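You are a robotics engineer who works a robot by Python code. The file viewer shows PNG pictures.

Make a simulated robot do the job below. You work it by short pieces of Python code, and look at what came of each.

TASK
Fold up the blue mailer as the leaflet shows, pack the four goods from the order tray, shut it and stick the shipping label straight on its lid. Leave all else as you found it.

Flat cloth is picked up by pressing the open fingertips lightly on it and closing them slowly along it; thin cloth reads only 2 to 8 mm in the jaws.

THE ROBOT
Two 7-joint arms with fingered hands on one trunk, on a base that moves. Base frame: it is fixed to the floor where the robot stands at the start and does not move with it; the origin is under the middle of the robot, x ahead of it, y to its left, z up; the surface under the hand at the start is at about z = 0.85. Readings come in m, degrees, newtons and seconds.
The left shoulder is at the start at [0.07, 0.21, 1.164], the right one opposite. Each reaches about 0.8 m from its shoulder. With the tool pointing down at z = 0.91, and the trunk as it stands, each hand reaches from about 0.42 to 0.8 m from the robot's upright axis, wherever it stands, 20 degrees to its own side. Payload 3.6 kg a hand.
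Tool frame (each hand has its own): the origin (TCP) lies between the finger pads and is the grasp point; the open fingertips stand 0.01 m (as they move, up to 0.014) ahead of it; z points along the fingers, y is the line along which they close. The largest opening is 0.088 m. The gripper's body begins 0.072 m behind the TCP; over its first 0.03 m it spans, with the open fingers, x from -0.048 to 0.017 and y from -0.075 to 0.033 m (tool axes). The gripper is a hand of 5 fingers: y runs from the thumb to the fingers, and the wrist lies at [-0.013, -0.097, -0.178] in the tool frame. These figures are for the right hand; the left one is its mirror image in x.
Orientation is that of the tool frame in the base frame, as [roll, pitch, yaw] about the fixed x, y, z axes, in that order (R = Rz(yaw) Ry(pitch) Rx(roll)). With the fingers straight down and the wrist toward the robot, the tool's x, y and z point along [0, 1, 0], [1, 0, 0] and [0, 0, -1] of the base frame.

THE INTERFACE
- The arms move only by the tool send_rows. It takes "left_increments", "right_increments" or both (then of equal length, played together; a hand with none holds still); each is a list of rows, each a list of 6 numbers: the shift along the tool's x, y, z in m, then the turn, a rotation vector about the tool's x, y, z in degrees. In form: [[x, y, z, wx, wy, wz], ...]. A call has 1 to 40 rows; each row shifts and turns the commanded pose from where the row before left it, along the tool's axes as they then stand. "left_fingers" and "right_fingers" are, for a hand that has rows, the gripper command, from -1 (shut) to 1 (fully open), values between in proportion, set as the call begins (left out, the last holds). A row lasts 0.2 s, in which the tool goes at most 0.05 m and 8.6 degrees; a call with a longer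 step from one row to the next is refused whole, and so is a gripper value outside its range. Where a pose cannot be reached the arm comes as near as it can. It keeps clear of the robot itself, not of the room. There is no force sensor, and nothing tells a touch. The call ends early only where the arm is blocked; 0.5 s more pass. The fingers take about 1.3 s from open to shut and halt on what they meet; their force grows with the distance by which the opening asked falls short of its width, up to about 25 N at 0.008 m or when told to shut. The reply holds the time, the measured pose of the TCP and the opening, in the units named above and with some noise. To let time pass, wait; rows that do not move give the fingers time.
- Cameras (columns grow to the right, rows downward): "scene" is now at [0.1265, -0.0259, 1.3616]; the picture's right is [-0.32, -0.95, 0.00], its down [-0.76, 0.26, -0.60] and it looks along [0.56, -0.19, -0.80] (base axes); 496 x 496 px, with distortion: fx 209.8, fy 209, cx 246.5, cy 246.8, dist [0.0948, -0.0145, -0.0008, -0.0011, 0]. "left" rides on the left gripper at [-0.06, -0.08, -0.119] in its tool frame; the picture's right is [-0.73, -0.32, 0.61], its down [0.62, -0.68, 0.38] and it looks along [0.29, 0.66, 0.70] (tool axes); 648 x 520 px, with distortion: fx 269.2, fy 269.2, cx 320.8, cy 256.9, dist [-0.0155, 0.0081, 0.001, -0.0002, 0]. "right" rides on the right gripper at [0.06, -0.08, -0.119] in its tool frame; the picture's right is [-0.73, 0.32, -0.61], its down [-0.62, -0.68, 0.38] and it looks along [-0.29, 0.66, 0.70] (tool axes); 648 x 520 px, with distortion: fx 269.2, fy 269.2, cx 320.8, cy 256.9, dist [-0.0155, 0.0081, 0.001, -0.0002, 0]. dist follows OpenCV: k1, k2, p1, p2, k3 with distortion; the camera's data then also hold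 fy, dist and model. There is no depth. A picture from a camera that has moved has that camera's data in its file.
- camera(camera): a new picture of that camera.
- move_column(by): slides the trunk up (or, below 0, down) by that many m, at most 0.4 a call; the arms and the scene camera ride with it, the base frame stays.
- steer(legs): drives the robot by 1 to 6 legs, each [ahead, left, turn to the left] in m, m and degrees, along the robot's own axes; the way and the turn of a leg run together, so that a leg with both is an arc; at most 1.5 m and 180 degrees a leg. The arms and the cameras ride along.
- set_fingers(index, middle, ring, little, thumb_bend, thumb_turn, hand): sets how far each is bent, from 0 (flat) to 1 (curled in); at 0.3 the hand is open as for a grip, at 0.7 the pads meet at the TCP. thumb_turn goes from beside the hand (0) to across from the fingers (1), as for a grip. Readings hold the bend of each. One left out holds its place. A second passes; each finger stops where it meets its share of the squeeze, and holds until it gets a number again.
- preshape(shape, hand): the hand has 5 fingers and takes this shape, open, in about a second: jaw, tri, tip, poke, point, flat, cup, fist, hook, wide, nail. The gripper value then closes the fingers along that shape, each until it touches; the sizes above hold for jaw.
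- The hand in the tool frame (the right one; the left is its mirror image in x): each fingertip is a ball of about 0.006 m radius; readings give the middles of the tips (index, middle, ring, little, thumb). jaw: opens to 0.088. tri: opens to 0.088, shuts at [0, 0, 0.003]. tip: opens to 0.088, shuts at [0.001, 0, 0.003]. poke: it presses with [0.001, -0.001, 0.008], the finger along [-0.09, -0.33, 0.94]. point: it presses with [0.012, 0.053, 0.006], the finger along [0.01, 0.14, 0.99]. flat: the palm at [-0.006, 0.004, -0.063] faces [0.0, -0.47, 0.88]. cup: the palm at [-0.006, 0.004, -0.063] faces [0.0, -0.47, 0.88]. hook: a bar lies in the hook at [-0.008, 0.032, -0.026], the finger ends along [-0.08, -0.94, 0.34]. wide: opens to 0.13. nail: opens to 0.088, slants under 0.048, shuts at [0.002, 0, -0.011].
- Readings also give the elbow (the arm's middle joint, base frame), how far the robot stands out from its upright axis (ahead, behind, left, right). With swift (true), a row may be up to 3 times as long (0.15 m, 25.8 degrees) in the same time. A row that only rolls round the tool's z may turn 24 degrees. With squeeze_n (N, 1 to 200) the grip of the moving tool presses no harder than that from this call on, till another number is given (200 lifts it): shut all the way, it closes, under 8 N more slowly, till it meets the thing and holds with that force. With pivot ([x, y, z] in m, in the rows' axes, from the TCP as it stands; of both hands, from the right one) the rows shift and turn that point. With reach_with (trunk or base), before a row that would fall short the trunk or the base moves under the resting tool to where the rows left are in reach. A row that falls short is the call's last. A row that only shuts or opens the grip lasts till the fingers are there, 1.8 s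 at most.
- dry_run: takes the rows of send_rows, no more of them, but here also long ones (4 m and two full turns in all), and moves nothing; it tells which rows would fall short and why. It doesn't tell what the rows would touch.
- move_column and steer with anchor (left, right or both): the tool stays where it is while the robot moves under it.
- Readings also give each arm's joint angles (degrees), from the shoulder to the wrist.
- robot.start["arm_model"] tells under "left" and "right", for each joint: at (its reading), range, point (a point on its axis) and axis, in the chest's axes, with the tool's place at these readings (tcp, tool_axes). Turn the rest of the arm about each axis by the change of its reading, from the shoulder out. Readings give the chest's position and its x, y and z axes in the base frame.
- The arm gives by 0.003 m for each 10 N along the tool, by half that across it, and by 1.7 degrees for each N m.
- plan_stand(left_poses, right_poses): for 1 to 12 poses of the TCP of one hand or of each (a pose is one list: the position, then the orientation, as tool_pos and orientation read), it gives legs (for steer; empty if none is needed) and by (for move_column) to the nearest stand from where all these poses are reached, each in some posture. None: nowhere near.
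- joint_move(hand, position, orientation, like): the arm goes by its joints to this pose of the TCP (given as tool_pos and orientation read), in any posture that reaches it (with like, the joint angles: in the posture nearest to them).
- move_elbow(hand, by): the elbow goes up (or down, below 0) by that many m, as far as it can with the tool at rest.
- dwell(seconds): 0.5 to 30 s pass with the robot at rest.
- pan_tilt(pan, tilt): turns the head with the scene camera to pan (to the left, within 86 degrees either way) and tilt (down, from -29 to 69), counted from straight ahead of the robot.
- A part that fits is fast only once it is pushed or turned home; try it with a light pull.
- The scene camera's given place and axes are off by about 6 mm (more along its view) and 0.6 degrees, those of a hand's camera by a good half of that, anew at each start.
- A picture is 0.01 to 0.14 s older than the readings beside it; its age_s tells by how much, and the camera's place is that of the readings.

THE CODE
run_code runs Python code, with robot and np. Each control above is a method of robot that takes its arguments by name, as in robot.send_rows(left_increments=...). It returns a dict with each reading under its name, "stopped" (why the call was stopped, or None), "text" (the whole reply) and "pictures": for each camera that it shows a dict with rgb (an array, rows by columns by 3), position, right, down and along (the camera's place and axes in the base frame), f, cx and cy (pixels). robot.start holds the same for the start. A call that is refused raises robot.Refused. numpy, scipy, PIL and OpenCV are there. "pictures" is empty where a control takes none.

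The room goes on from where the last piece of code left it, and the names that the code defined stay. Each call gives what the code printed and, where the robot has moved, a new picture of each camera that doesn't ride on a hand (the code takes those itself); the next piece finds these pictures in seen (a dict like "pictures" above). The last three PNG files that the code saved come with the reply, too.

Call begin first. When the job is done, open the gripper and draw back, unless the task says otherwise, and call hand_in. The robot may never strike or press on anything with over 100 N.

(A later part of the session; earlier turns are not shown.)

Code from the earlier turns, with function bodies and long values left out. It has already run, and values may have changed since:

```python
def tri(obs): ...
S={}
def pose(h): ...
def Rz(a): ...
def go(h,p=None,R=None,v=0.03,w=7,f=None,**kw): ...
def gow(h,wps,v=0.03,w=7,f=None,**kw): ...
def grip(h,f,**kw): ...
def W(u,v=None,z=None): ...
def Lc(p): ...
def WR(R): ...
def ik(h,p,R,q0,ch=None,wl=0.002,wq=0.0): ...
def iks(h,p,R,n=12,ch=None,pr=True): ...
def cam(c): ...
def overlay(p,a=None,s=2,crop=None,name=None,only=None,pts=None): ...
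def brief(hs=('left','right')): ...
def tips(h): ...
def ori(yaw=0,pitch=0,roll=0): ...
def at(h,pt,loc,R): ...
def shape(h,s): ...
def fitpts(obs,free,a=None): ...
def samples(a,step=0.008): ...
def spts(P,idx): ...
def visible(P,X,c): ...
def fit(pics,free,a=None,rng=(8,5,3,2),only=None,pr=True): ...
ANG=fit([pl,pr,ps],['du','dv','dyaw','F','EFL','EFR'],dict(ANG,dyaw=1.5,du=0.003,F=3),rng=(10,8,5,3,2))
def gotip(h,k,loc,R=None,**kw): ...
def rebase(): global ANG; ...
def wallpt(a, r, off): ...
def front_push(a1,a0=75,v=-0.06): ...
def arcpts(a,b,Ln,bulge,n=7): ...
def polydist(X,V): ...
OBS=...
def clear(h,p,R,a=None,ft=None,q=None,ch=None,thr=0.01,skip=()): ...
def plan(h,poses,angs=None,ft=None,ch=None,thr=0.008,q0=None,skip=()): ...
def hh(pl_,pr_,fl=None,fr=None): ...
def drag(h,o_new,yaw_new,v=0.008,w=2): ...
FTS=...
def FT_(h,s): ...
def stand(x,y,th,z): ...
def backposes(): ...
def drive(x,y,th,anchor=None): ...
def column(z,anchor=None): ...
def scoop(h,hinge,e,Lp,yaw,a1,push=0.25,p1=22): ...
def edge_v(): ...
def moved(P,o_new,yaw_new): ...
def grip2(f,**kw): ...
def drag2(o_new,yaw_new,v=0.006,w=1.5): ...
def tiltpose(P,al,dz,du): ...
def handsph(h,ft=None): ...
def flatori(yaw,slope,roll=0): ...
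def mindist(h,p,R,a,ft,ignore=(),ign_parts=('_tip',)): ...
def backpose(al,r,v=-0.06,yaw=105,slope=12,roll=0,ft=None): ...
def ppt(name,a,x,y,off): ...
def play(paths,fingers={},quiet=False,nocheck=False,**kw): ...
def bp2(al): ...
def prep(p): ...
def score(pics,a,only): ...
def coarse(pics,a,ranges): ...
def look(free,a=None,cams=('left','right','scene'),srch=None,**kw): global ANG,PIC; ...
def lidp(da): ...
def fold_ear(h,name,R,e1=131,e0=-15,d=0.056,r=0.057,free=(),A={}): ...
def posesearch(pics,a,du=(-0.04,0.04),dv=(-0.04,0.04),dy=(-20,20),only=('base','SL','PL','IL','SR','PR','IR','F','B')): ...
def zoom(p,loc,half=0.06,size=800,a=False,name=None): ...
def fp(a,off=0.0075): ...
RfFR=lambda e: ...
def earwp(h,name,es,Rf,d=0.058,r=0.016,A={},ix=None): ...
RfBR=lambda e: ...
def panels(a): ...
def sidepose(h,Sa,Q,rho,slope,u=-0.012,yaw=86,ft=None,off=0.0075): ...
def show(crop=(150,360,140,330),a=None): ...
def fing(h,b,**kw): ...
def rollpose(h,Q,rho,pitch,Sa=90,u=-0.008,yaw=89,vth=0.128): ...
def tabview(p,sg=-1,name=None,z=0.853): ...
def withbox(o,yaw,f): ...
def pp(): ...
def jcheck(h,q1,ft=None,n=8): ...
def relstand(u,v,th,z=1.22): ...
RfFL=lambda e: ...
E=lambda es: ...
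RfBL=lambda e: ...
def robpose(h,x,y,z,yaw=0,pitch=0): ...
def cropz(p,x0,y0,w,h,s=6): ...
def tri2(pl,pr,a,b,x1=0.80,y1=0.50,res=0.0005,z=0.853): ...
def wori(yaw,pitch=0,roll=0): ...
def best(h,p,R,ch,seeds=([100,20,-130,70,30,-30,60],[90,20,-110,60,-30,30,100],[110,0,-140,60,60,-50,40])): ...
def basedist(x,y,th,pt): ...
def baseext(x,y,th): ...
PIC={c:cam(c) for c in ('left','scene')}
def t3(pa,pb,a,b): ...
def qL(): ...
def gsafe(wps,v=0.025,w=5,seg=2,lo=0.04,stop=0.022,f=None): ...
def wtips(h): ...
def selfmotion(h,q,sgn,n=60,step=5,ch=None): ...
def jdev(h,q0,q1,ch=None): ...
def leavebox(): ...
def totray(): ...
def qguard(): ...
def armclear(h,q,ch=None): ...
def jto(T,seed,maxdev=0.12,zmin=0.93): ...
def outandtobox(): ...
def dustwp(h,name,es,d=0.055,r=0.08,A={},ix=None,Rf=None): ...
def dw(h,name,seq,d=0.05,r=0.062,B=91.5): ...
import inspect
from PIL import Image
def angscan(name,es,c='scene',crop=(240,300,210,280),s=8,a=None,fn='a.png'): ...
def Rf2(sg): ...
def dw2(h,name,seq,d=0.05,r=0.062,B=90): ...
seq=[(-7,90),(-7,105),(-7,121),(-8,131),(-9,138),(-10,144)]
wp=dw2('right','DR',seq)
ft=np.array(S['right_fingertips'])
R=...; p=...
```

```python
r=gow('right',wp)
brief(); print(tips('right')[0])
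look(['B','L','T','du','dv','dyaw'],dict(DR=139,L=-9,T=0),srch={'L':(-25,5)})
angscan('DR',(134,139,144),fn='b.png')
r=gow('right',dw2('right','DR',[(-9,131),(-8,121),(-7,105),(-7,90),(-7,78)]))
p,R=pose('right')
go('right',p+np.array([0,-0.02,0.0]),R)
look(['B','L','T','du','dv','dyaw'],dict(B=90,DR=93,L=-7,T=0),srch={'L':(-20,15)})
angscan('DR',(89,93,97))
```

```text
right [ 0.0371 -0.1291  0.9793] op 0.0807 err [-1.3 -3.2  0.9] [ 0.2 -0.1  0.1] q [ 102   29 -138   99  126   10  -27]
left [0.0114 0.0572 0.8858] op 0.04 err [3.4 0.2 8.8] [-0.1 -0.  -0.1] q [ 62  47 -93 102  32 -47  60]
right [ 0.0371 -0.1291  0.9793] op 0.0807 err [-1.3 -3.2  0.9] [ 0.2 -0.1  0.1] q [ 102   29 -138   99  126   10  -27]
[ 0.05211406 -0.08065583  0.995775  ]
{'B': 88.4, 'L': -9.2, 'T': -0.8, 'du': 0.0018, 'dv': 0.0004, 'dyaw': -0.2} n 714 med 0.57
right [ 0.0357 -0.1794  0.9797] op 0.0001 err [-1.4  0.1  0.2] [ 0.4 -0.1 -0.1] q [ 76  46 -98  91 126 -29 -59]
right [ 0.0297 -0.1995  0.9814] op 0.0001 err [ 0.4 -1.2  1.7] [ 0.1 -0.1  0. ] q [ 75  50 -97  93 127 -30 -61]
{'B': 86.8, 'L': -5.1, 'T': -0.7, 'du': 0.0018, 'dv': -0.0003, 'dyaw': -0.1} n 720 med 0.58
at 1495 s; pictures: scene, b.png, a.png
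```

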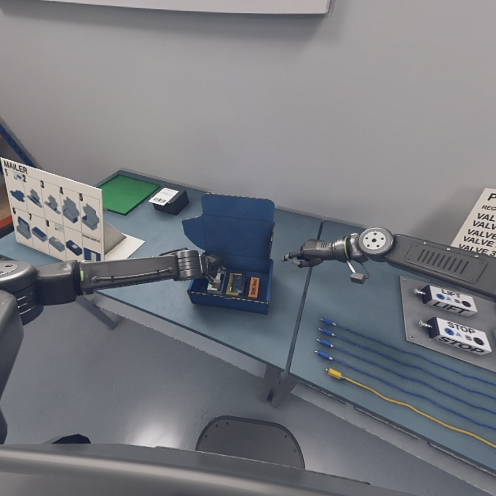

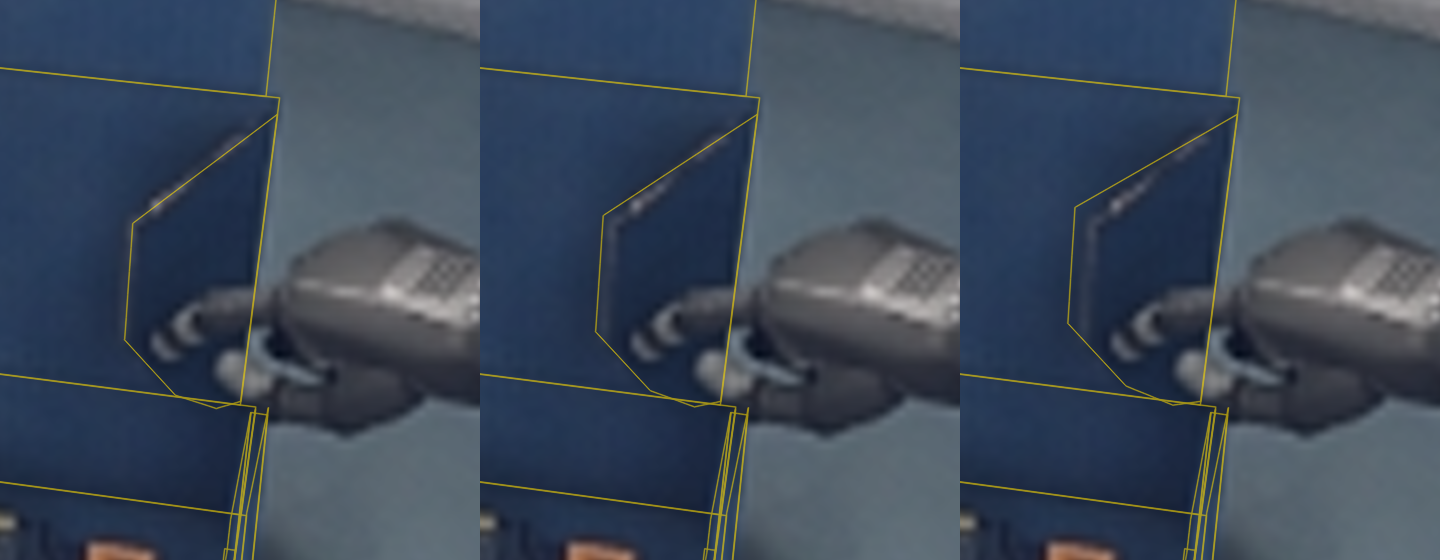

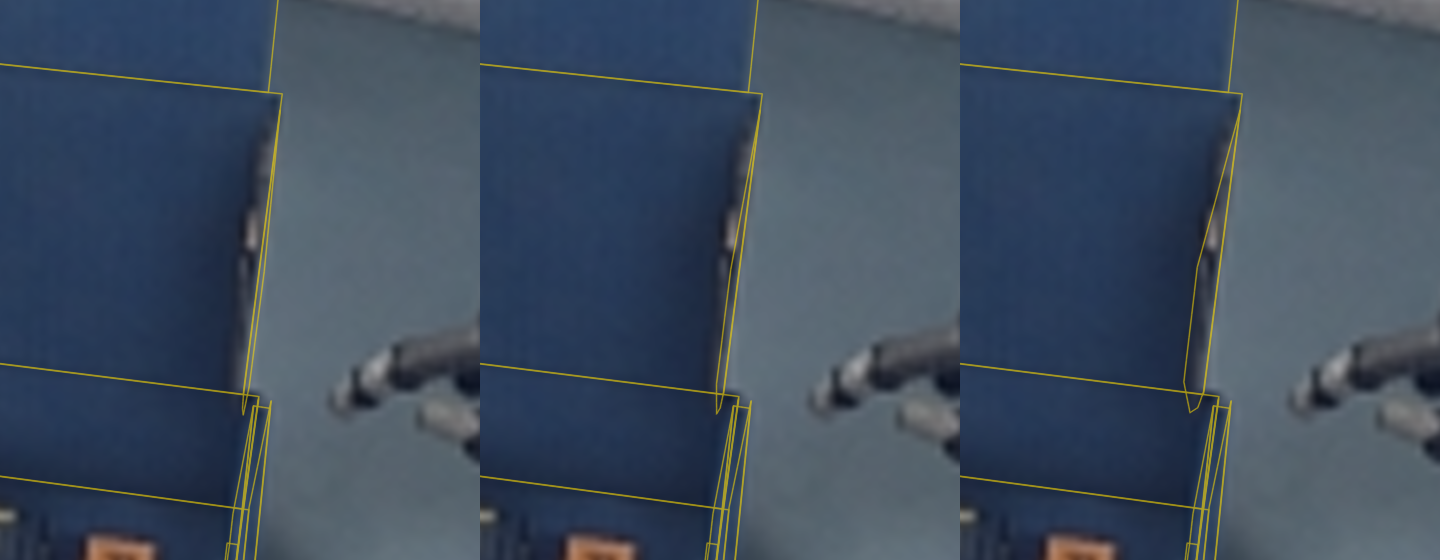

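```python
ANG['DR']=92.5
print(OBS if len(str(OBS))<1500 else type(OBS))
print(FTS.keys())
```

```text
{'leaflet': array([[ 0.222 ,  0.389 ,  0.85  ],
       [ 0.247 , -0.029 ,  0.85  ],
       [ 0.394 , -0.019 ,  1.1175],
       [ 0.369 ,  0.399 ,  1.1175]]), 'wall': array([[ 0.8  ,  0.5  ,  0.85 ],
       [ 0.985, -1.3  ,  0.85 ],
       [ 0.985, -1.3  ,  1.6  ],
       [ 0.8  ,  0.5  ,  1.6  ]]), 'disp': array([[ 0.615,  0.105,  0.92 ],
       [ 0.628, -0.012,  0.92 ],
       [ 0.735,  0.   ,  0.92 ],
       [ 0.722,  0.115,  0.92 ]])}
dict_keys(['nail', 'flat', 'point', 'jaw', 'poke', 'tri', 'flat2', 'stop'])
at 1495 s; pictures: none, as the robot has not moved
```

```python
print(Lc(OBS['leaflet']).round(3)); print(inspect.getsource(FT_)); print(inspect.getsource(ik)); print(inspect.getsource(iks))
ixL=np.array(S['right_fingertips'][0])*[-1,1,1]
ftL=np.array(S['right_fingertips'])*[-1,1,1]
def dwL(seq,yaws,pits,d=0.05,r=0.062,B=89):
    Rf=lambda e: ori(-np.interp(e,[0,60,131,145],yaws),np.interp(e,[0,40,131],pits))
    return [dustwp('left','DL',[e],d,r,dict(B=B,L=l),ix=ixL,Rf=Rf)[0] for l,e in seq]
seqL=[(-7,-15),(-7,0),(5,20),(12,46),(8,75),(0,105),(-7,121),(-10,144)]
for st in [(-0.50,0.11,-4,1.28),(-0.50,0.0,0,1.28),(-0.50,0.11,-4,1.35)]:
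    s=relstand(*st); ch=stand(*s)
    print(st,np.round(s,3),'basedist',round(basedist(*s[:3]),3),'ext',round(baseext(*s[:3]),3))
    wp=dwL(seqL,[88,80,66,60],[12,16,18])
    plan('left',wp,[dict(B=89,L=l,DL=e) for l,e in seqL],ftL,ch,q0=[75,-47,98,86,-135,-36,73])
    plan('left',wp[:3],[dict(B=89,L=l,DL=e) for l,e in seqL],ftL,ch,q0=qL())
```

```text
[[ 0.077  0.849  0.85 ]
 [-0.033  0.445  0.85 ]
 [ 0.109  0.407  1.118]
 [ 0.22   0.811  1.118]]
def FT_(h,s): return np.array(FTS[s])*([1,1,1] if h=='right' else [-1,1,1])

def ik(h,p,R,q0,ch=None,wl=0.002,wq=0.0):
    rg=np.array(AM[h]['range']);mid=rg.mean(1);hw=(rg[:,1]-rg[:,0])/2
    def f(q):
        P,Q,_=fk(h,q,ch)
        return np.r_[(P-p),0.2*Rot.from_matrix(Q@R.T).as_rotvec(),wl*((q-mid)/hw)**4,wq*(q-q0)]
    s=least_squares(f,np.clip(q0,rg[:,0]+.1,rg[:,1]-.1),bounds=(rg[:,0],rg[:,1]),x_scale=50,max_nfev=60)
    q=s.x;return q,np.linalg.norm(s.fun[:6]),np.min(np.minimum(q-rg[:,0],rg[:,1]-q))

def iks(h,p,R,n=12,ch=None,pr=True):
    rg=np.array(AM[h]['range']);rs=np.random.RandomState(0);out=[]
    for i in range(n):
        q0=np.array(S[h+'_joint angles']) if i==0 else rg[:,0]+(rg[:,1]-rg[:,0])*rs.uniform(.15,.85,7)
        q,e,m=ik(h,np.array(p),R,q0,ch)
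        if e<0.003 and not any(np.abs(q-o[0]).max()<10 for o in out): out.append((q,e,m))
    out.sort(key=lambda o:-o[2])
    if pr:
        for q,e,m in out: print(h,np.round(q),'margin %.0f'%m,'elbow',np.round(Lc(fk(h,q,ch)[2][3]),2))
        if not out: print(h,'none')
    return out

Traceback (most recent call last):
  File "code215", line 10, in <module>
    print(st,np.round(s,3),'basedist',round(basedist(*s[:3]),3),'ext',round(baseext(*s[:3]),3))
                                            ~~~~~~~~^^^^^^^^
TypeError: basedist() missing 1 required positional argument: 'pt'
at 1495 s; pictures: none, as the robot has not moved
```

```python
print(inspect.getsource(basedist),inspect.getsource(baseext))
LEGS=[(0.32,-0.66),(0.19,0.433)]
def bchk(s): return [round(float(basedist(*s[:3],np.array(l))),3) for l in LEGS],round(float(baseext(*s[:3])),3)
for st in [(-0.50,0.11,-4,1.28),(-0.50,0.0,0,1.28),(-0.50,0.11,-4,1.35)]:
    s=relstand(*st); ch=stand(*s)
    print(st,np.round(s,3),bchk(s))
    wp=dwL(seqL,[88,80,66,60],[12,16,18])
    plan('left',wp,[dict(B=89,L=l,DL=e) for l,e in seqL],ftL,ch,q0=[75,47,-98,86,135,-36,73])
    plan('left',wp[:3],[dict(B=89,L=l,DL=e) for l,e in seqL],ftL,ch,q0=qL())
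```

```text
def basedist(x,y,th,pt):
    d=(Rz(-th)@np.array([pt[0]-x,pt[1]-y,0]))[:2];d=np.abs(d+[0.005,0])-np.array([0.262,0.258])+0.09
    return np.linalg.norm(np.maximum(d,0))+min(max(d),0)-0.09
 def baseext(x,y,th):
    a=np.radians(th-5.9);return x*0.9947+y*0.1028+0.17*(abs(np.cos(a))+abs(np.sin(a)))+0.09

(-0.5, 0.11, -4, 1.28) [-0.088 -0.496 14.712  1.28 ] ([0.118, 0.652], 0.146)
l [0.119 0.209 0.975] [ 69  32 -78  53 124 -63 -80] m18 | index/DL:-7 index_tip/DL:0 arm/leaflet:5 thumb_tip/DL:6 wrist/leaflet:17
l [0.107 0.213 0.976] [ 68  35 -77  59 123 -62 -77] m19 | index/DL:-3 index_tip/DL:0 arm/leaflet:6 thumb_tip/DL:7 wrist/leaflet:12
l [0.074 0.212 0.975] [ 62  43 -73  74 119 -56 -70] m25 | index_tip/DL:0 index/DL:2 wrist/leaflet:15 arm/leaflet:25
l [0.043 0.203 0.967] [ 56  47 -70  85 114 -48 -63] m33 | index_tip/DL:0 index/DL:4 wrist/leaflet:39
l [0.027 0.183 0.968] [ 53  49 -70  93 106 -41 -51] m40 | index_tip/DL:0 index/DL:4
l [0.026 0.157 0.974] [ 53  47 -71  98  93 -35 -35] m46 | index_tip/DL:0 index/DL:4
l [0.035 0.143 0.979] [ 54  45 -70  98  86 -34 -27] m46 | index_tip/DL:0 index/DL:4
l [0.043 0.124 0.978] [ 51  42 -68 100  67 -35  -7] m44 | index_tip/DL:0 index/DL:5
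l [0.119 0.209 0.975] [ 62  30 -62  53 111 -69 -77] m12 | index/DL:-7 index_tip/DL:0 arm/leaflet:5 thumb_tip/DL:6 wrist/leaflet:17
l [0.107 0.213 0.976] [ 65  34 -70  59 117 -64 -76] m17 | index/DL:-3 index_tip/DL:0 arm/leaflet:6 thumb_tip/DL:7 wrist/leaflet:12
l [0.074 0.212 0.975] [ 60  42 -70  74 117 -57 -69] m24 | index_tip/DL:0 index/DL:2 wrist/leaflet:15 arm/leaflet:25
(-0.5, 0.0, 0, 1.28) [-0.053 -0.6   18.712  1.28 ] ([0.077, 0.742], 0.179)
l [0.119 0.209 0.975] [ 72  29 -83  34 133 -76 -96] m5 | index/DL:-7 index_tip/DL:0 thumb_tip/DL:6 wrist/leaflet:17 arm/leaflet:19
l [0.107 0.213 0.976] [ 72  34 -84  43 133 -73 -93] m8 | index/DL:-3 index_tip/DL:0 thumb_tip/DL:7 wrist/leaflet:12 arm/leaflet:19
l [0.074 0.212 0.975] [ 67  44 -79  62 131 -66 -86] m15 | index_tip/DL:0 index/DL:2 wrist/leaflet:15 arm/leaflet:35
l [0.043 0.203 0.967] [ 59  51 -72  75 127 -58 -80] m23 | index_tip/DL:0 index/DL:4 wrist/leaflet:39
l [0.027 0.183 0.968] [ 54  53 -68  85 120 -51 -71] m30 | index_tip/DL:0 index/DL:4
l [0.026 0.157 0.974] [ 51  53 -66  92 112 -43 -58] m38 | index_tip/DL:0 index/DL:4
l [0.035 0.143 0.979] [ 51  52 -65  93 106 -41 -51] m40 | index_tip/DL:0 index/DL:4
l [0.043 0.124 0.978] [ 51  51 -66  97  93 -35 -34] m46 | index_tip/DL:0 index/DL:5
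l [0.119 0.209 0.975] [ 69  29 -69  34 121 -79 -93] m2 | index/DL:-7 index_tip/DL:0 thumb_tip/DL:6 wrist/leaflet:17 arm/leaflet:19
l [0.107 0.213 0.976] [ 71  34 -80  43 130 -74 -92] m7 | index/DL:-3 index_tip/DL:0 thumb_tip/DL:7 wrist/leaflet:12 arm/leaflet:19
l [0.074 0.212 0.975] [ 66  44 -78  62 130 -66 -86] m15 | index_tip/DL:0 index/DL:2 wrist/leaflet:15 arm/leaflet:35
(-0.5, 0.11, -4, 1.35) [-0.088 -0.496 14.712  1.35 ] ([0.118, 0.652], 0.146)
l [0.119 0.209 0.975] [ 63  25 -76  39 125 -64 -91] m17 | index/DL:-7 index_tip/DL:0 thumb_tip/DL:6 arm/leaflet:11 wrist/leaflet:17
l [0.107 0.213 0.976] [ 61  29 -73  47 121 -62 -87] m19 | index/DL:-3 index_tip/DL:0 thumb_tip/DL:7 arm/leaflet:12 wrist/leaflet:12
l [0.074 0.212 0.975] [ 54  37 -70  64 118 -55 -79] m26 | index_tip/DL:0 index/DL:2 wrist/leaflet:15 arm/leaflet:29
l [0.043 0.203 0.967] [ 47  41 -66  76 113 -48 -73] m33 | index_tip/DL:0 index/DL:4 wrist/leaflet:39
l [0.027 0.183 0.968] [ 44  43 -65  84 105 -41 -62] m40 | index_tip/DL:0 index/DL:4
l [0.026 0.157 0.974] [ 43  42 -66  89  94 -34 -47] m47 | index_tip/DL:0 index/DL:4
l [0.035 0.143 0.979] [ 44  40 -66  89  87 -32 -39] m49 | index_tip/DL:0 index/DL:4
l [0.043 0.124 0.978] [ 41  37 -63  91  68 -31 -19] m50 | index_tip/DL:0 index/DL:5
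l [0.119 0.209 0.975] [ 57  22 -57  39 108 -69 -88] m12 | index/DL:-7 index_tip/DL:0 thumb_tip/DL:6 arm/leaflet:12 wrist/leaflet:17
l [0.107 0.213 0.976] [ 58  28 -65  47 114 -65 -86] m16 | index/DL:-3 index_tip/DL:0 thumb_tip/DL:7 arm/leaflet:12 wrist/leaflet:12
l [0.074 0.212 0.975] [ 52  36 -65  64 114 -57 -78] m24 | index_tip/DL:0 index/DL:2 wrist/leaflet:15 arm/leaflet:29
at 1495 s; pictures: none, as the robot has not moved
```

```python
def clr(h,p,R,a,ft):
    N,X,r=handsph(h,ft);X=X@R.T+p;N=np.array(N);XL=Lc(X);out={}
    for n,(fr,V) in panels(a).items():
        if n.startswith('slot'):continue
        d=polydist(XL,V)-r-0.0008
        out[n]=(d[N!='index_tip'].min(),N[N!='index_tip'][d[N!='index_tip'].argmin()])
    out['leaf']=((polydist(X,OBS['leaflet'])-r).min(),'')
    return out
for e,l in [(0,-7),(20,5),(46,12)]:
    res=[]
    A=dict(ANG,B=89,L=l,DL=e)
    for yw in (80,70,60,50,40):
        for pt in (10,20,30,40):
            for ro in (-30,-20,-10,0,10,20,30):
                R=ori(-yw,pt,ro);p,_=at('left',ixL,ppt('DL',A,0.056,0.066,-0.0075),R)
                c=clr('left',p,R,A,ftL)
                m=min((v[0],k,v[1]) for k,v in c.items() if k!='leaf')
                if c['leaf'][0]>0.04: res.append((round(m[0]*1000,1),m[1],str(m[2]),yw,pt,ro,round(c['leaf'][0]*1000)))
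    res.sort(reverse=True);print(e);[print('  ',x) for x in res[:10]]
```

```text
0
   (np.float64(4.3), 'DL', 'index', 80, 30, -30, 41)
   (np.float64(4.2), 'DL', 'index', 80, 40, -30, 45)
   (np.float64(-2.0), 'DL', 'index', 40, 10, -20, 56)
   (np.float64(-2.7), 'DL', 'index', 40, 20, -20, 49)
   (np.float64(-3.5), 'DL', 'index', 40, 30, -20, 41)
   (np.float64(-3.7), 'DL', 'index', 50, 10, -10, 57)
   (np.float64(-5.0), 'DL', 'index', 40, 40, 30, 172)
   (np.float64(-5.2), 'DL', 'index', 50, 20, -10, 47)
   (np.float64(-5.2), 'DL', 'index', 40, 30, -10, 72)
   (np.float64(-5.3), 'DL', 'index', 50, 40, 30, 141)
20
   (np.float64(5.3), 'DL', 'index', 40, 10, -30, 52)
   (np.float64(4.3), 'DL', 'index', 50, 10, -20, 51)
   (np.float64(4.3), 'DL', 'index', 40, 20, -30, 45)
   (np.float64(3.6), 'DL', 'index', 50, 20, -20, 42)
   (np.float64(3.5), 'DL', 'index', 40, 10, -20, 82)
   (np.float64(2.9), 'DL', 'index', 60, 10, -10, 53)
   (np.float64(2.5), 'DL', 'index', 60, 20, -10, 40)
   (np.float64(2.5), 'DL', 'index', 40, 20, -20, 76)
   (np.float64(2.3), 'DL', 'index', 50, 10, -10, 82)
   (np.float64(1.7), 'DL', 'index', 40, 10, -10, 112)
46
   (np.float64(8.3), 'DL', 'index', 50, 10, -30, 47)
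   (np.float64(7.9), 'DL', 'index', 40, 10, -30, 79)
   (np.float64(7.7), 'DL', 'index', 40, 20, -30, 72)
   (np.float64(7.5), 'DL', 'index', 40, 30, -30, 64)
   (np.float64(7.3), 'DL', 'index', 40, 40, -30, 53)
   (np.float64(6.7), 'DL', 'index', 60, 10, -20, 50)
   (np.float64(6.7), 'DL', 'index', 50, 40, -20, 46)
   (np.float64(6.7), 'DL', 'index', 50, 30, -20, 58)
   (np.float64(6.6), 'DL', 'index', 50, 20, -20, 69)
   (np.float64(6.5), 'DL', 'index', 50, 10, -20, 78)
at 1495 s; pictures: none, as the robot has not moved
```

```python
def RfL(e): return ori(-np.interp(e,[0,20,46,75,131,145],[48,52,64,72,64,60]),np.interp(e,[0,40,131],[10,15,18]),np.interp(e,[0,20,60],[-12,-12,0]))
def dwL(seq,d=None,r=None,B=89):
    return [dustwp('left','DL',[e],np.interp(e,[20,60],[0.056,0.05]) if d is None else d,np.interp(e,[20,60],[0.066,0.062]) if r is None else r,dict(B=B,L=l),ix=ixL,Rf=RfL)[0] for l,e in seq]
seqL=[(-7,-20),(-7,0),(5,20),(12,46),(8,75),(0,105),(-7,121),(-10,144)]
ftJ=np.array(S['left_fingertips'])*[-1,1,1]
for st in [(-0.50,0.11,-4,1.28),(-0.50,0.04,-2,1.28)]:
    s=relstand(*st); ch=stand(*s)
    print(st,np.round(s,3),bchk(s))
    wp=dwL(seqL)
    plan('left',wp,[dict(B=89,L=l,DL=e) for l,e in seqL],ftL,ch,q0=qL())
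    plan('right',[(W(0.008,-0.055,z),ori(8)) for z in (1.0,0.885)],[dict(B=92,L=12)]*2,ftJ,ch,q0=[62,47,-93,102,32,-47,-60])
    print([hh(w_,(W(0.008,-0.055,0.885),ori(8)),ftL,ftJ) for w_ in wp[-3:]])
print(S['right_joint angles'],S['left_joint angles'])
```

```text
(-0.5, 0.11, -4, 1.28) [-0.088 -0.496 14.712  1.28 ] ([0.118, 0.652], 0.146)
l [0.089 0.207 0.977] [ 55  45 -66  85  90 -43 -16] m38 | index/DL:-7 index_tip/DL:0
l [0.071 0.213 0.98 ] [ 54  48 -66  91  88 -42 -13] m39 | index/DL:-3 index_tip/DL:0
l [0.041 0.213 0.978] [ 50  52 -64  97  91 -40 -18] m41 | index_tip/DL:0 index/DL:3
l [0.025 0.203 0.968] [ 47  52 -63  99  93 -39 -32] m42 | index_tip/DL:0 index/DL:4
l [0.022 0.183 0.968] [ 48  49 -63  98  94 -41 -40] m40 | index_tip/DL:0 index/DL:4
l [0.023 0.156 0.974] [ 48  47 -64 101  83 -38 -27] m43 | index_tip/DL:0 index/DL:4
l [0.032 0.142 0.979] [ 49  44 -64 100  78 -37 -21] m44 | index_tip/DL:0 index/DL:4
l [0.042 0.124 0.978] [ 48  41 -63 100  66 -37  -9] m44 | index_tip/DL:0 index/DL:5
r [ 0.008 -0.055  1.   ] [ 68  48 -83 115  41 -67  62] m14 | middle/L:-7 ring/L:-7 little/L:-5 index/L:-4 palm/T:-2 palm/L:-2 ring/T:3 middle/T:3
r [ 0.008 -0.055  0.885] [ 57  43 -88 103  27 -56  66] m25 | palm/DR:3 flange/DR:7
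[('index_tip', 'palm', np.float64(0.136)), ('index_tip', 'palm', np.float64(0.126)), ('index_tip', 'palm', np.float64(0.113))]
(-0.5, 0.04, -2, 1.28) [-0.065 -0.562 16.712  1.28 ] ([0.088, 0.71], 0.166)
l [0.089 0.207 0.977] [ 51  47 -58  81  97 -49 -29] m32 | index/DL:-7 index_tip/DL:0
l [0.071 0.213 0.98 ] [ 50  51 -59  86  97 -47 -27] m34 | index/DL:-3 index_tip/DL:0
l [0.041 0.213 0.978] [ 46  55 -56  92 101 -46 -32] m35 | index_tip/DL:0 index/DL:3
l [0.025 0.203 0.968] [ 42  55 -55  95 103 -46 -46] m35 | index_tip/DL:0 index/DL:4
l [0.022 0.183 0.968] [ 43  53 -55  94 103 -47 -53] m34 | index_tip/DL:0 index/DL:4
l [0.023 0.156 0.974] [ 43  51 -57  99  95 -42 -42] m39 | index_tip/DL:0 index/DL:4
l [0.032 0.142 0.979] [ 44  49 -58  98  91 -41 -36] m40 | index_tip/DL:0 index/DL:4
l [0.042 0.124 0.978] [ 45  47 -59  99  80 -38 -24] m43 | index_tip/DL:0 index/DL:5
r [ 0.008 -0.055  1.   ] [ 75  39 -92 114  39 -71  74] m10 | middle/L:-7 ring/L:-7 little/L:-5 index/L:-4 palm/T:-2 palm/L:-2 ring/T:3 middle/T:3
r [ 0.008 -0.055  0.885] [ 64  35 -98 102  25 -60  79] m21 | palm/DR:3 flange/DR:7
[('index_tip', 'palm', np.float64(0.136)), ('index_tip', 'palm', np.float64(0.126)), ('index_tip', 'palm', np.float64(0.113))]
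[75.0, 49.5, -96.9, 92.9, 126.8, -30.3, -60.9] [61.9, 47.4, -93.1, 102.6, 32.1, -47.2, 59.3]
at 1495 s; pictures: none, as the robot has not moved
```

```python
s=relstand(-0.50,0.08,-3,1.28); ch=stand(*s)
plan('right',[(W(-0.03,-0.055,1.02),ori(-8)),(W(0.008,-0.055,0.95),ori(-8)),(W(0.008,-0.055,0.885),ori(-8))],[dict(B=88,L=-6),dict(B=88,L=-6),dict(B=92,L=12)],ftJ,ch,q0=[62,47,-93,102,32,-47,60],thr=0.015)
# lift left
p,R=pose('left')
gow('left',[(W(0.008,0.057,0.90),R)],v=0.012)
gow('left',[(W(-0.005,0.057,0.97),R),(W(-0.08,0.08,1.06),ori(-15))])
p,R=pose('right');print(Lc(p))
plan('right',[(W(-0.02,-0.22,1.03),ori(60,10)),(W(-0.08,-0.17,1.06),ori(30,5)),(W(-0.08,-0.12,1.06),ori(5,5))])
look(['B','L','T','du','dv','dyaw'],dict(B=88,L=-6,T=0))
show(crop=(140,350,130,320))
```

```text
r [-0.03  -0.055  1.02 ] [  99   39 -117  124   45  -73  104] m8 | 
r [ 0.008 -0.055  0.95 ] [  89   34 -118  111   37  -66  102] m15 | palm/DR:4 little/DR:7 little_tip/DR:13
r [ 0.008 -0.055  0.885] [  76   33 -114  103   28  -64  101] m17 | palm/DR:3 little/DR:9 little/IR:13 little_tip/IR:14 little/PR:14 little/EBR:15
left [0.0089 0.0576 0.9001] op 0.0398 err [0.9 0.6 0.1] [ 0. -0.  0.] q [ 63  49 -93 105  33 -49  60]
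left [-0.0793  0.0802  1.0592] op 0.0398 err [ 0.7  0.2 -0.8] [ 0.  -0.2 -0. ] q [ 77  68 -86 137  50 -66  58]
[ 0.03085685 -0.19939     0.9796    ]
r [-0.02 -0.22  1.03] [ 73  61 -88 118  76 -36   1] m26 | 
r [-0.08 -0.17  1.06] [ 85  49 -97 138  40 -68  72] m6 | 
r [-0.08 -0.12  1.06] [ 116   16 -124  132   50  -73  125] m8 | 
{'B': 81.7, 'L': 2.0, 'T': -3.3, 'du': -0.0014, 'dv': 0.0002, 'dyaw': -0.2} n 988 med 0.54
at 1498 s; pictures: scene, a.png, b.png, c.png
```

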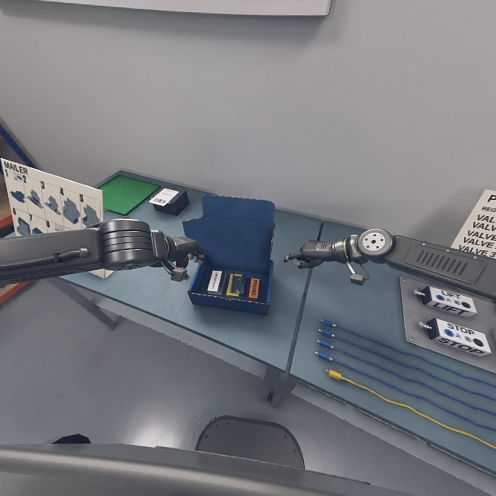

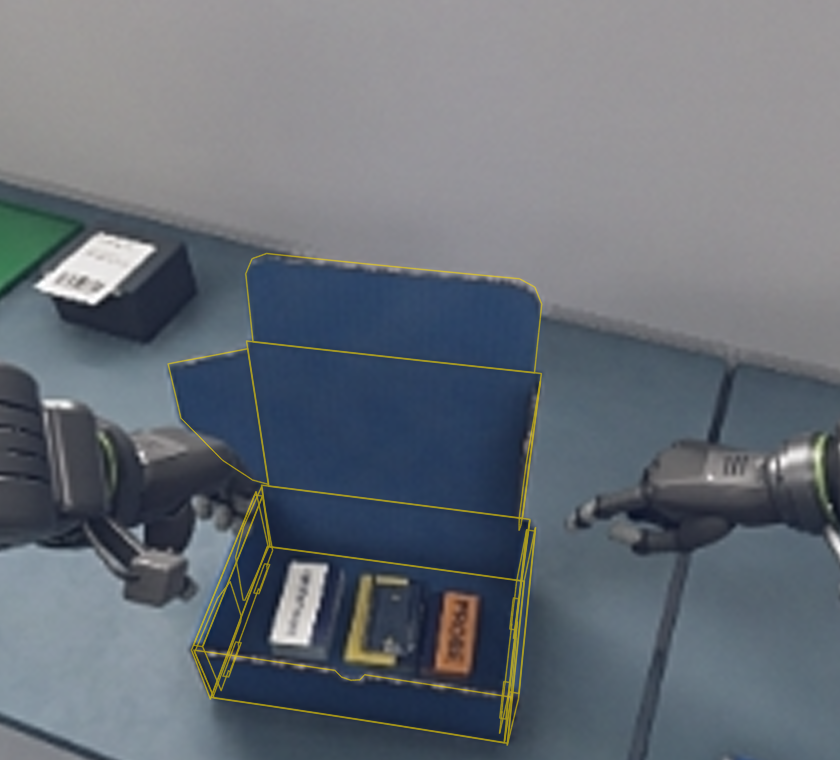

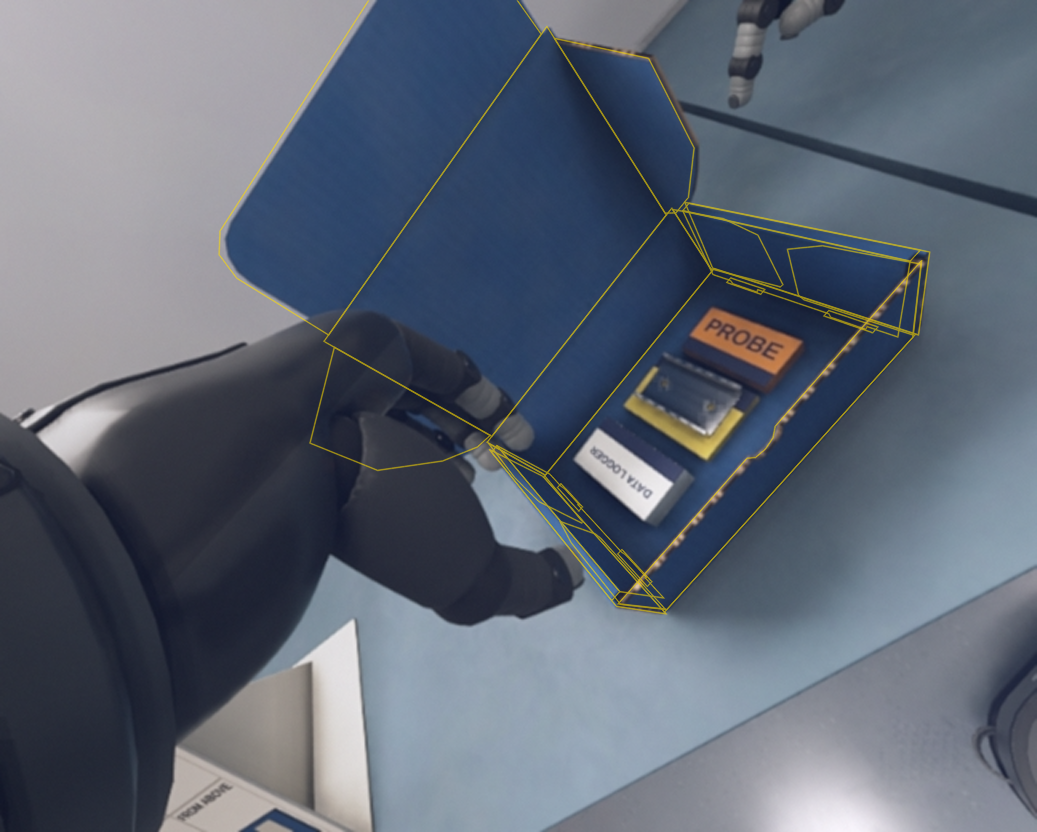

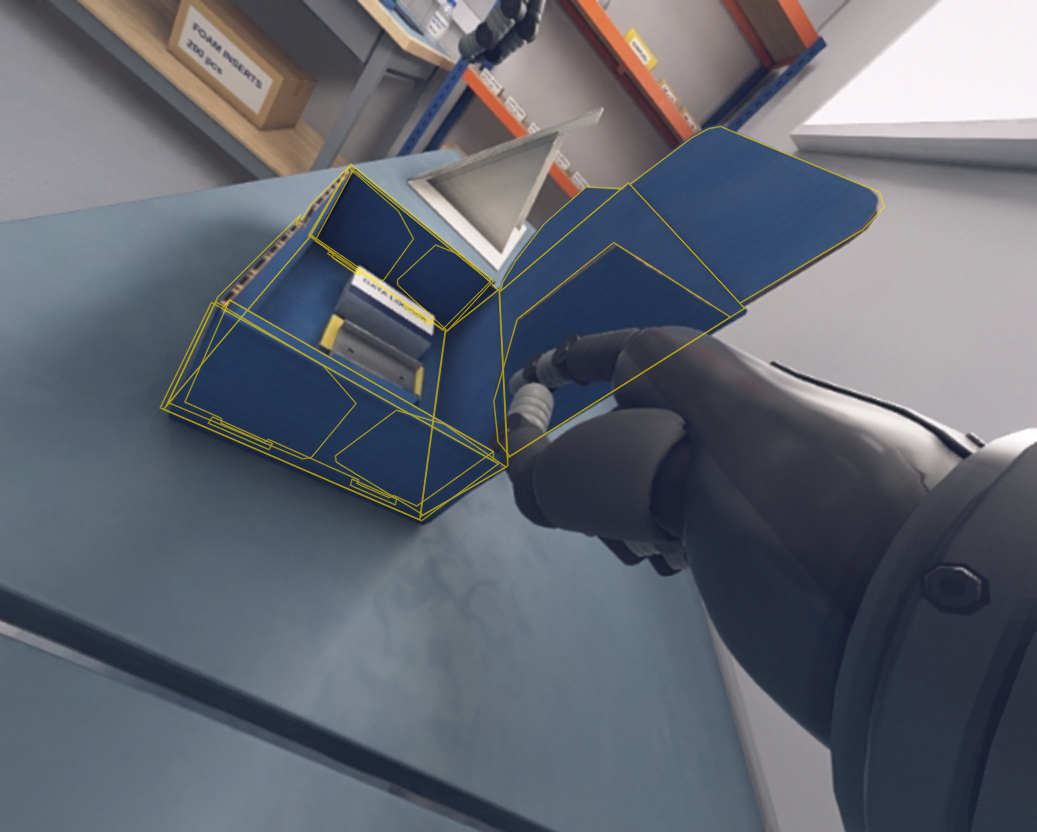

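```python
gow('right',[(W(-0.02,-0.23,1.01),ori(65,10)),(W(-0.08,-0.24,1.04),ori(35,5))])
gow('left',[(W(-0.09,0.0,1.06),ori(-25))])
print(hh(pose('left'),pose('right'),np.array(S['left_fingertips']),np.array(S['right_fingertips'])))
s=relstand(-0.50,0.08,-3,1.28)
print(armclear('left',qL(),stand(*s)))
drive(*s[:3])
brief(); print(armclear('left',qL()))
shape('right','jaw');shape('left','point')
```

```text
right [-0.0788 -0.2417  1.039 ] op 0.0001 err [ 1.2 -1.7 -1. ] [0.  0.2 0.2] q [  93   66 -110  139   42  -50   59]
left [-0.0883  0.004   1.0589] op 0.0398 err [ 1.7  4.  -1.1] [0.  0.  0.2] q [ 79  54 -87 137  49 -70  60]
('index', 'index', np.float64(0.175))
0.24652072022742333
None [-0.0836, -0.5244, 16.0] []
left [-0.0792  0.1621  1.0584] op 0.0398 err [0. 0. 0.] [0. 0. 0.] q [ 79  55 -87 137  49 -70  60]
right [-0.0936 -0.082   1.0399] op 0.0001 err [0. 0. 0.] [0. 0. 0.] q [  93   66 -110  139   42  -50   59]
0.25310420400590317
at 1507 s; pictures: scene
```

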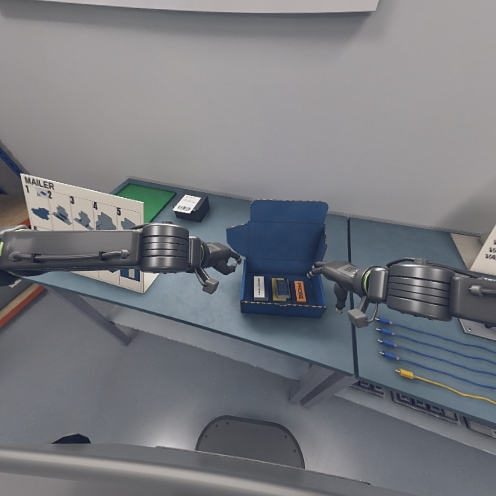

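```python
grip('right',-0.1)
look(['F','B','L','T','DR','du','dv','dyaw'],dict(B=85,L=-2,T=0))
CR=(205,365,180,335)
show(crop=CR)
print(np.round(S['left_fingertips'],4),S['right_opening'])
```

```text
{'F': 88.8, 'B': 82.3, 'L': 3.6, 'T': -11.7, 'DR': 95.2, 'du': -0.0019, 'dv': 0.0008, 'dyaw': -0.3} n 1039 med 0.58
[[-0.012   0.0524 -0.0003]
 [ 0.0077 -0.0062 -0.0484]
 [ 0.0216 -0.0083 -0.0523]
 [ 0.0312 -0.0082 -0.0557]
 [-0.0151  0.0244 -0.0236]] 0.0399
at 1510 s; pictures: scene, a.png, b.png, c.png
```

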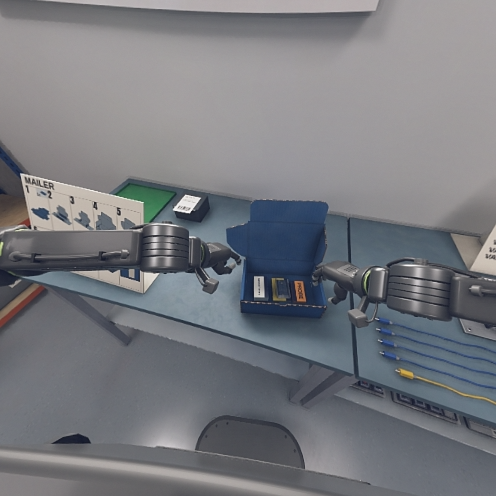

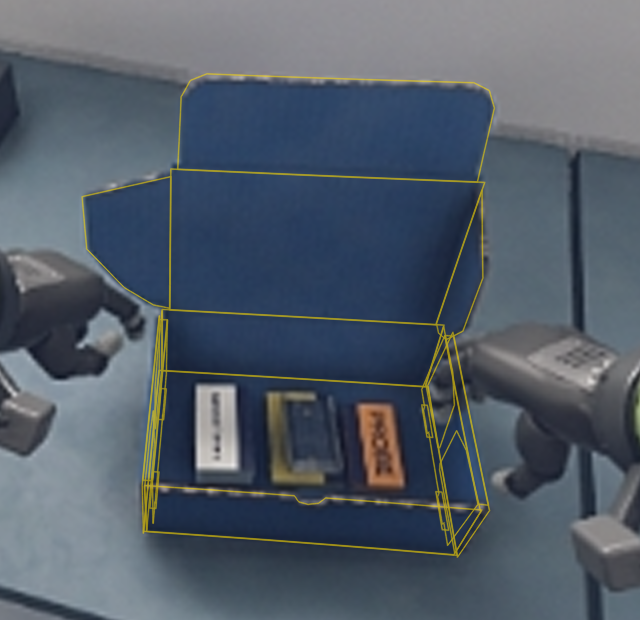

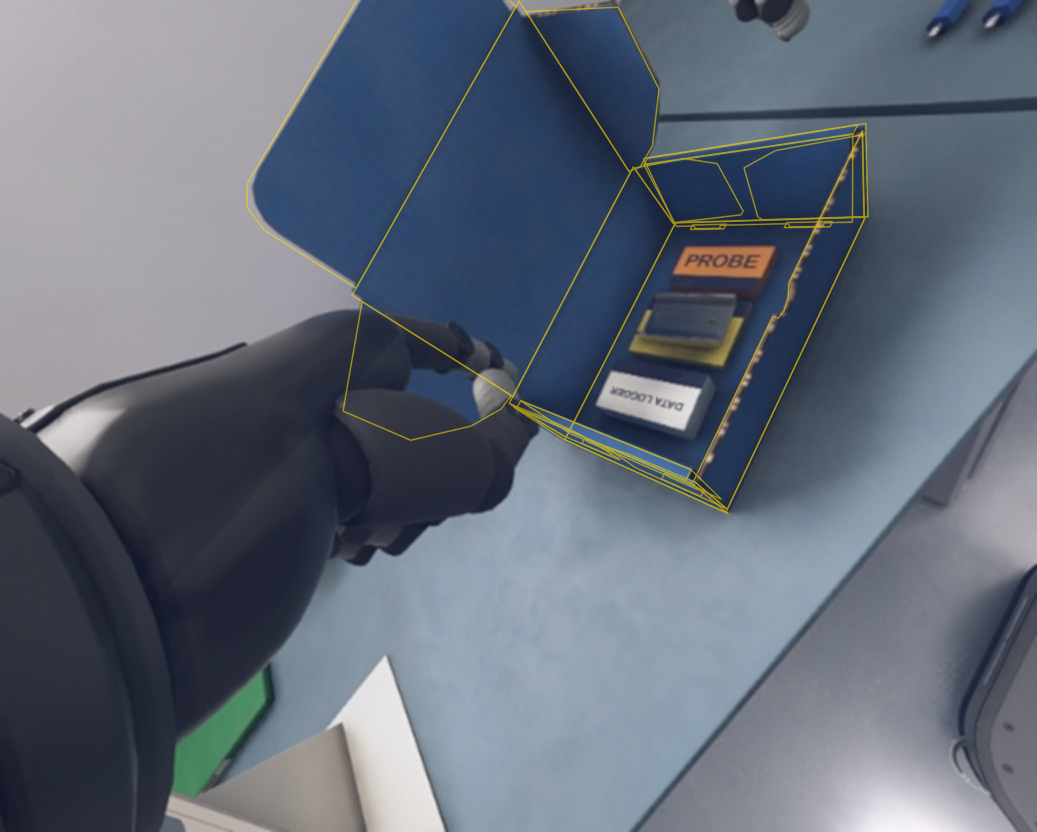

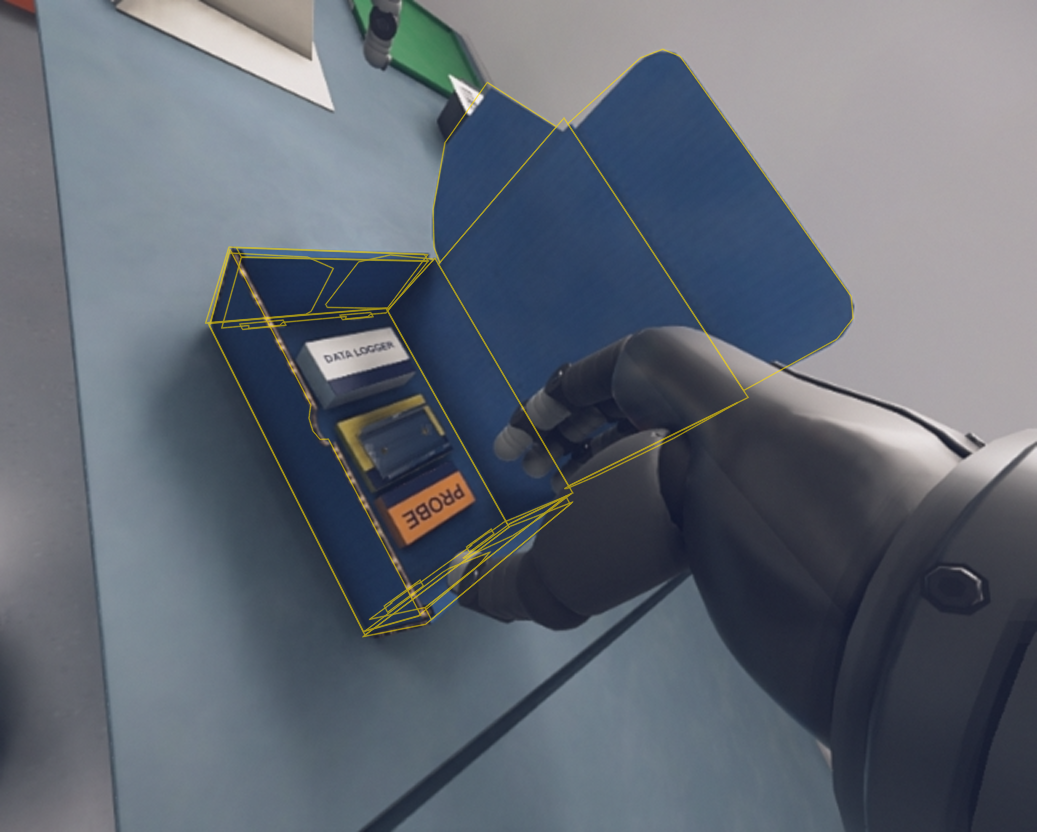

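```python
l,r_=PIC['left'],PIC['right']
def T3(a,b,s=1.6):
    x=tri([(l,a,s),(r_,b,s)]); 
    x=x[0] if isinstance(x,tuple) else x
    return np.round(Lc(x),4)
print('probe', T3((684,247),(477,500)),T3((776,247),(407,546)),T3((768,279),(390,510)),T3((672,275),(458,472)))
A=fit(list(PIC.values()),['F','B','L','DR','du','dv','dyaw'],dict(ANG,T=0,L=-2))
overlay(PIC['left'],False,s=4,crop=(360,480,60,160),name='b.png');overlay(PIC['right'],False,s=4,crop=(230,350,100,220),name='c.png')
overlay(PIC['right'],A,s=1.6,name='a.png');
```

```text
probe [ 0.0447 -0.0834  0.863 ] [-0.032  -0.0848  0.8621] [-0.0351 -0.0559  0.8644] [ 0.0435 -0.0547  0.8614]
{'F': 88.5, 'B': 87.5, 'L': -7.6, 'DR': 93.2, 'du': -0.0015, 'dv': 0.0007, 'dyaw': -0.4} n 1016 med 0.53
at 1510 s; pictures: b.png, c.png, a.png
```

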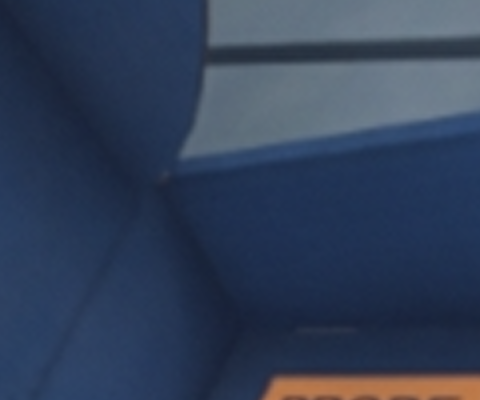

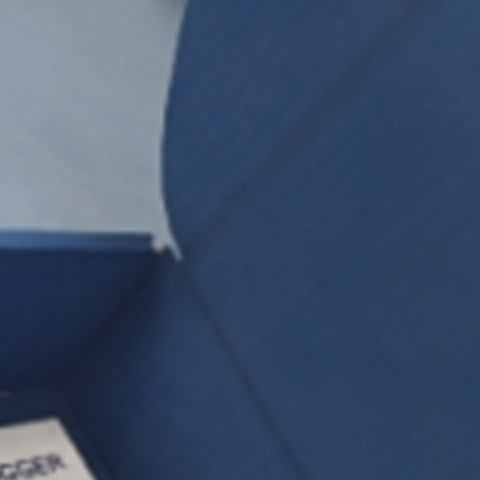

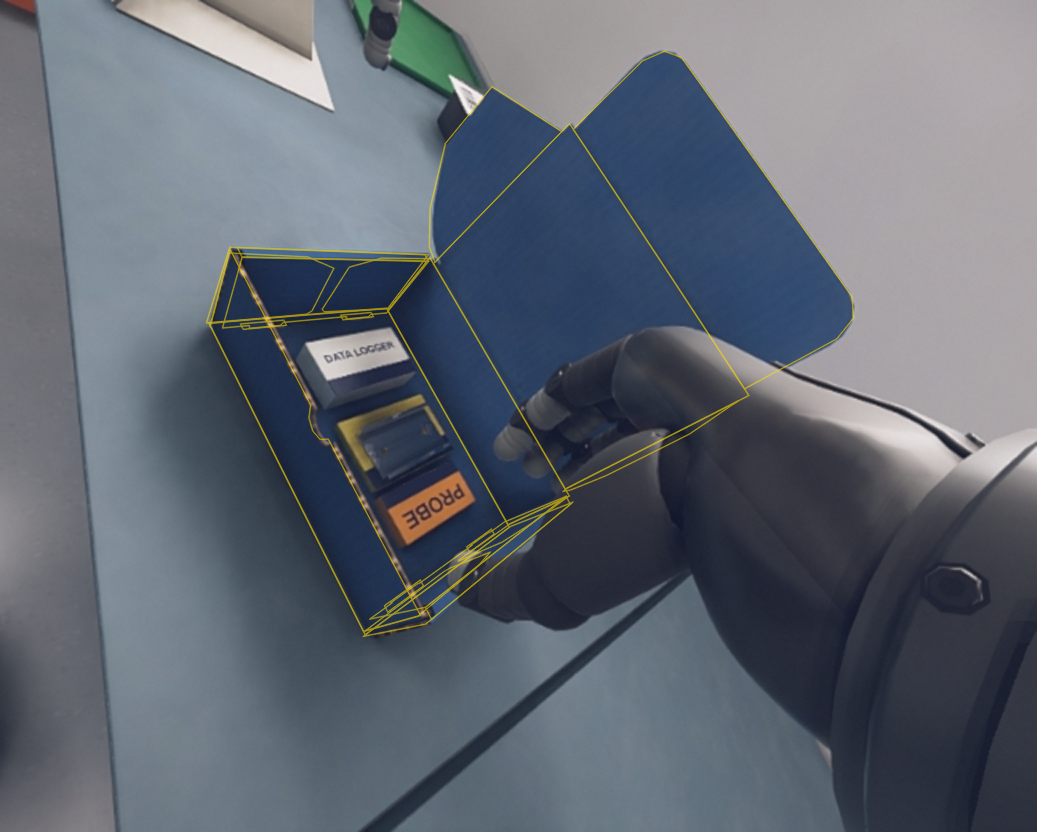

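```python
ANG=dict(A,B=86,L=-5.5)
wp=[(W(-0.05,-0.055,1.02),ori(5)),(W(-0.01,-0.054,0.97),ori(-5)),(W(0.003,-0.054,0.93),ori(-6)),(W(0.005,-0.055,0.885),ori(-6))]
plan('right',wp,None,None,None,thr=0.015)
gow('right',wp,v=0.025)
for z in (0.875,0.870):
    go('right',W(0.005,-0.055,z),ori(-6),v=0.006)
```

```text
r [-0.05  -0.055  1.02 ] [  96   46 -113  128   42  -68   90] m13 | 
r [-0.01  -0.054  0.97 ] [  91   37 -117  116   38  -67  100] m14 | little/DR:7
r [ 0.003 -0.054  0.93 ] [  84   35 -115  109   34  -65   99] m16 | palm/DR:5 little/DR:9
r [ 0.005 -0.055  0.885] [  75   35 -111  103   28  -64   98] m17 | little/IR:12 little_tip/IR:13 little/EBR:14 little/PR:14 little_tip/EBR:15
right [ 0.0046 -0.0523  0.8853] op 0.0401 err [-0.4  2.7  0.3] [ 0.  -0.1  0.1] q [  74   35 -110  104   27  -65   97]
right [ 0.0053 -0.0517  0.875 ] op 0.0401 err [0.3 3.3 0. ] [ 0.  -0.1  0.1] q [  72   34 -110  103   26  -64   98]
right [ 0.0054 -0.0517  0.8747] op 0.04 err [0.4 3.3 4.7] [ 0.2 -0.1 -0. ] q [  72   34 -110  102   26  -64   98]
at 1514 s; pictures: scene
```

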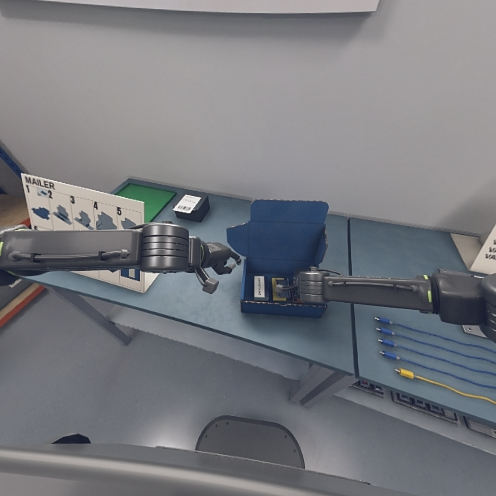

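```python
go('right',W(0.005,-0.055,0.880),ori(-6),v=0.008)
go('right',W(0.005,-0.061,0.880),ori(-6),v=0.008)
go('right',W(0.005,-0.061,0.866),ori(-6),v=0.005)
print(tips('right').round(4))
ixL=np.array(S['left_fingertips'][0]);ftL=np.array(S['left_fingertips'])
w0=dwL([(-5.5,-24)],B=86)[0]
wp=[(W(-0.02,0.235,1.02),RfL(0)),(w0[0]+WR(np.eye(3))@np.array([0,0.05,0.0]),RfL(0)),(w0[0]+WR(np.eye(3))@np.array([0.003,0.004,0.0]),RfL(0))]
plan('left',wp,None,None,None,thr=0.02)
print(Lc(w0[0]+w0[1]@ixL), ppt('DL',dict(DL=0),0.067,0.066,0))
overlay(cam('right'),s=1.6,name='c.png');
```

```text
right [ 0.0044 -0.0531  0.8785] op 0.0393 err [-0.6  1.9 -1.5] [-0.1 -0.  -0. ] q [  73   35 -110  103   26  -65   97]
right [ 0.0058 -0.0608  0.8785] op 0.039 err [ 0.8  0.2 -1.5] [-0.1 -0.  -0. ] q [  73   36 -110  104   26  -64   97]
right [ 0.0053 -0.0588  0.8755] op 0.0401 err [0.3 2.2 9.5] [ 0.1 -0.3 -0.1] q [  72   35 -109  102   26  -63   97]
[[ 0.0303 -0.0564  0.8733]
 [ 0.0298 -0.07    0.8725]
 [ 0.0284 -0.0843  0.8761]
 [ 0.0296 -0.0968  0.8857]
 [-0.0208 -0.0568  0.8736]]
l [-0.02   0.235  1.02 ] [ 61  67 -76 113  92 -37  -6] m31 | 
l [0.096 0.255 0.976] [ 58  49 -67  77 105 -46 -33] m35 | wrist/leaflet:13 flange/leaflet:31
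l [0.099 0.209 0.976] [ 59  44 -69  78  99 -44 -25] m37 | thumb_tip/DL:7 thumb/DL:10 index/DL:16
[0.12152247 0.15892451 0.98751833] [0.09243237 0.17801973 0.9924085 ]
at 1517 s; pictures: scene, c.png
```

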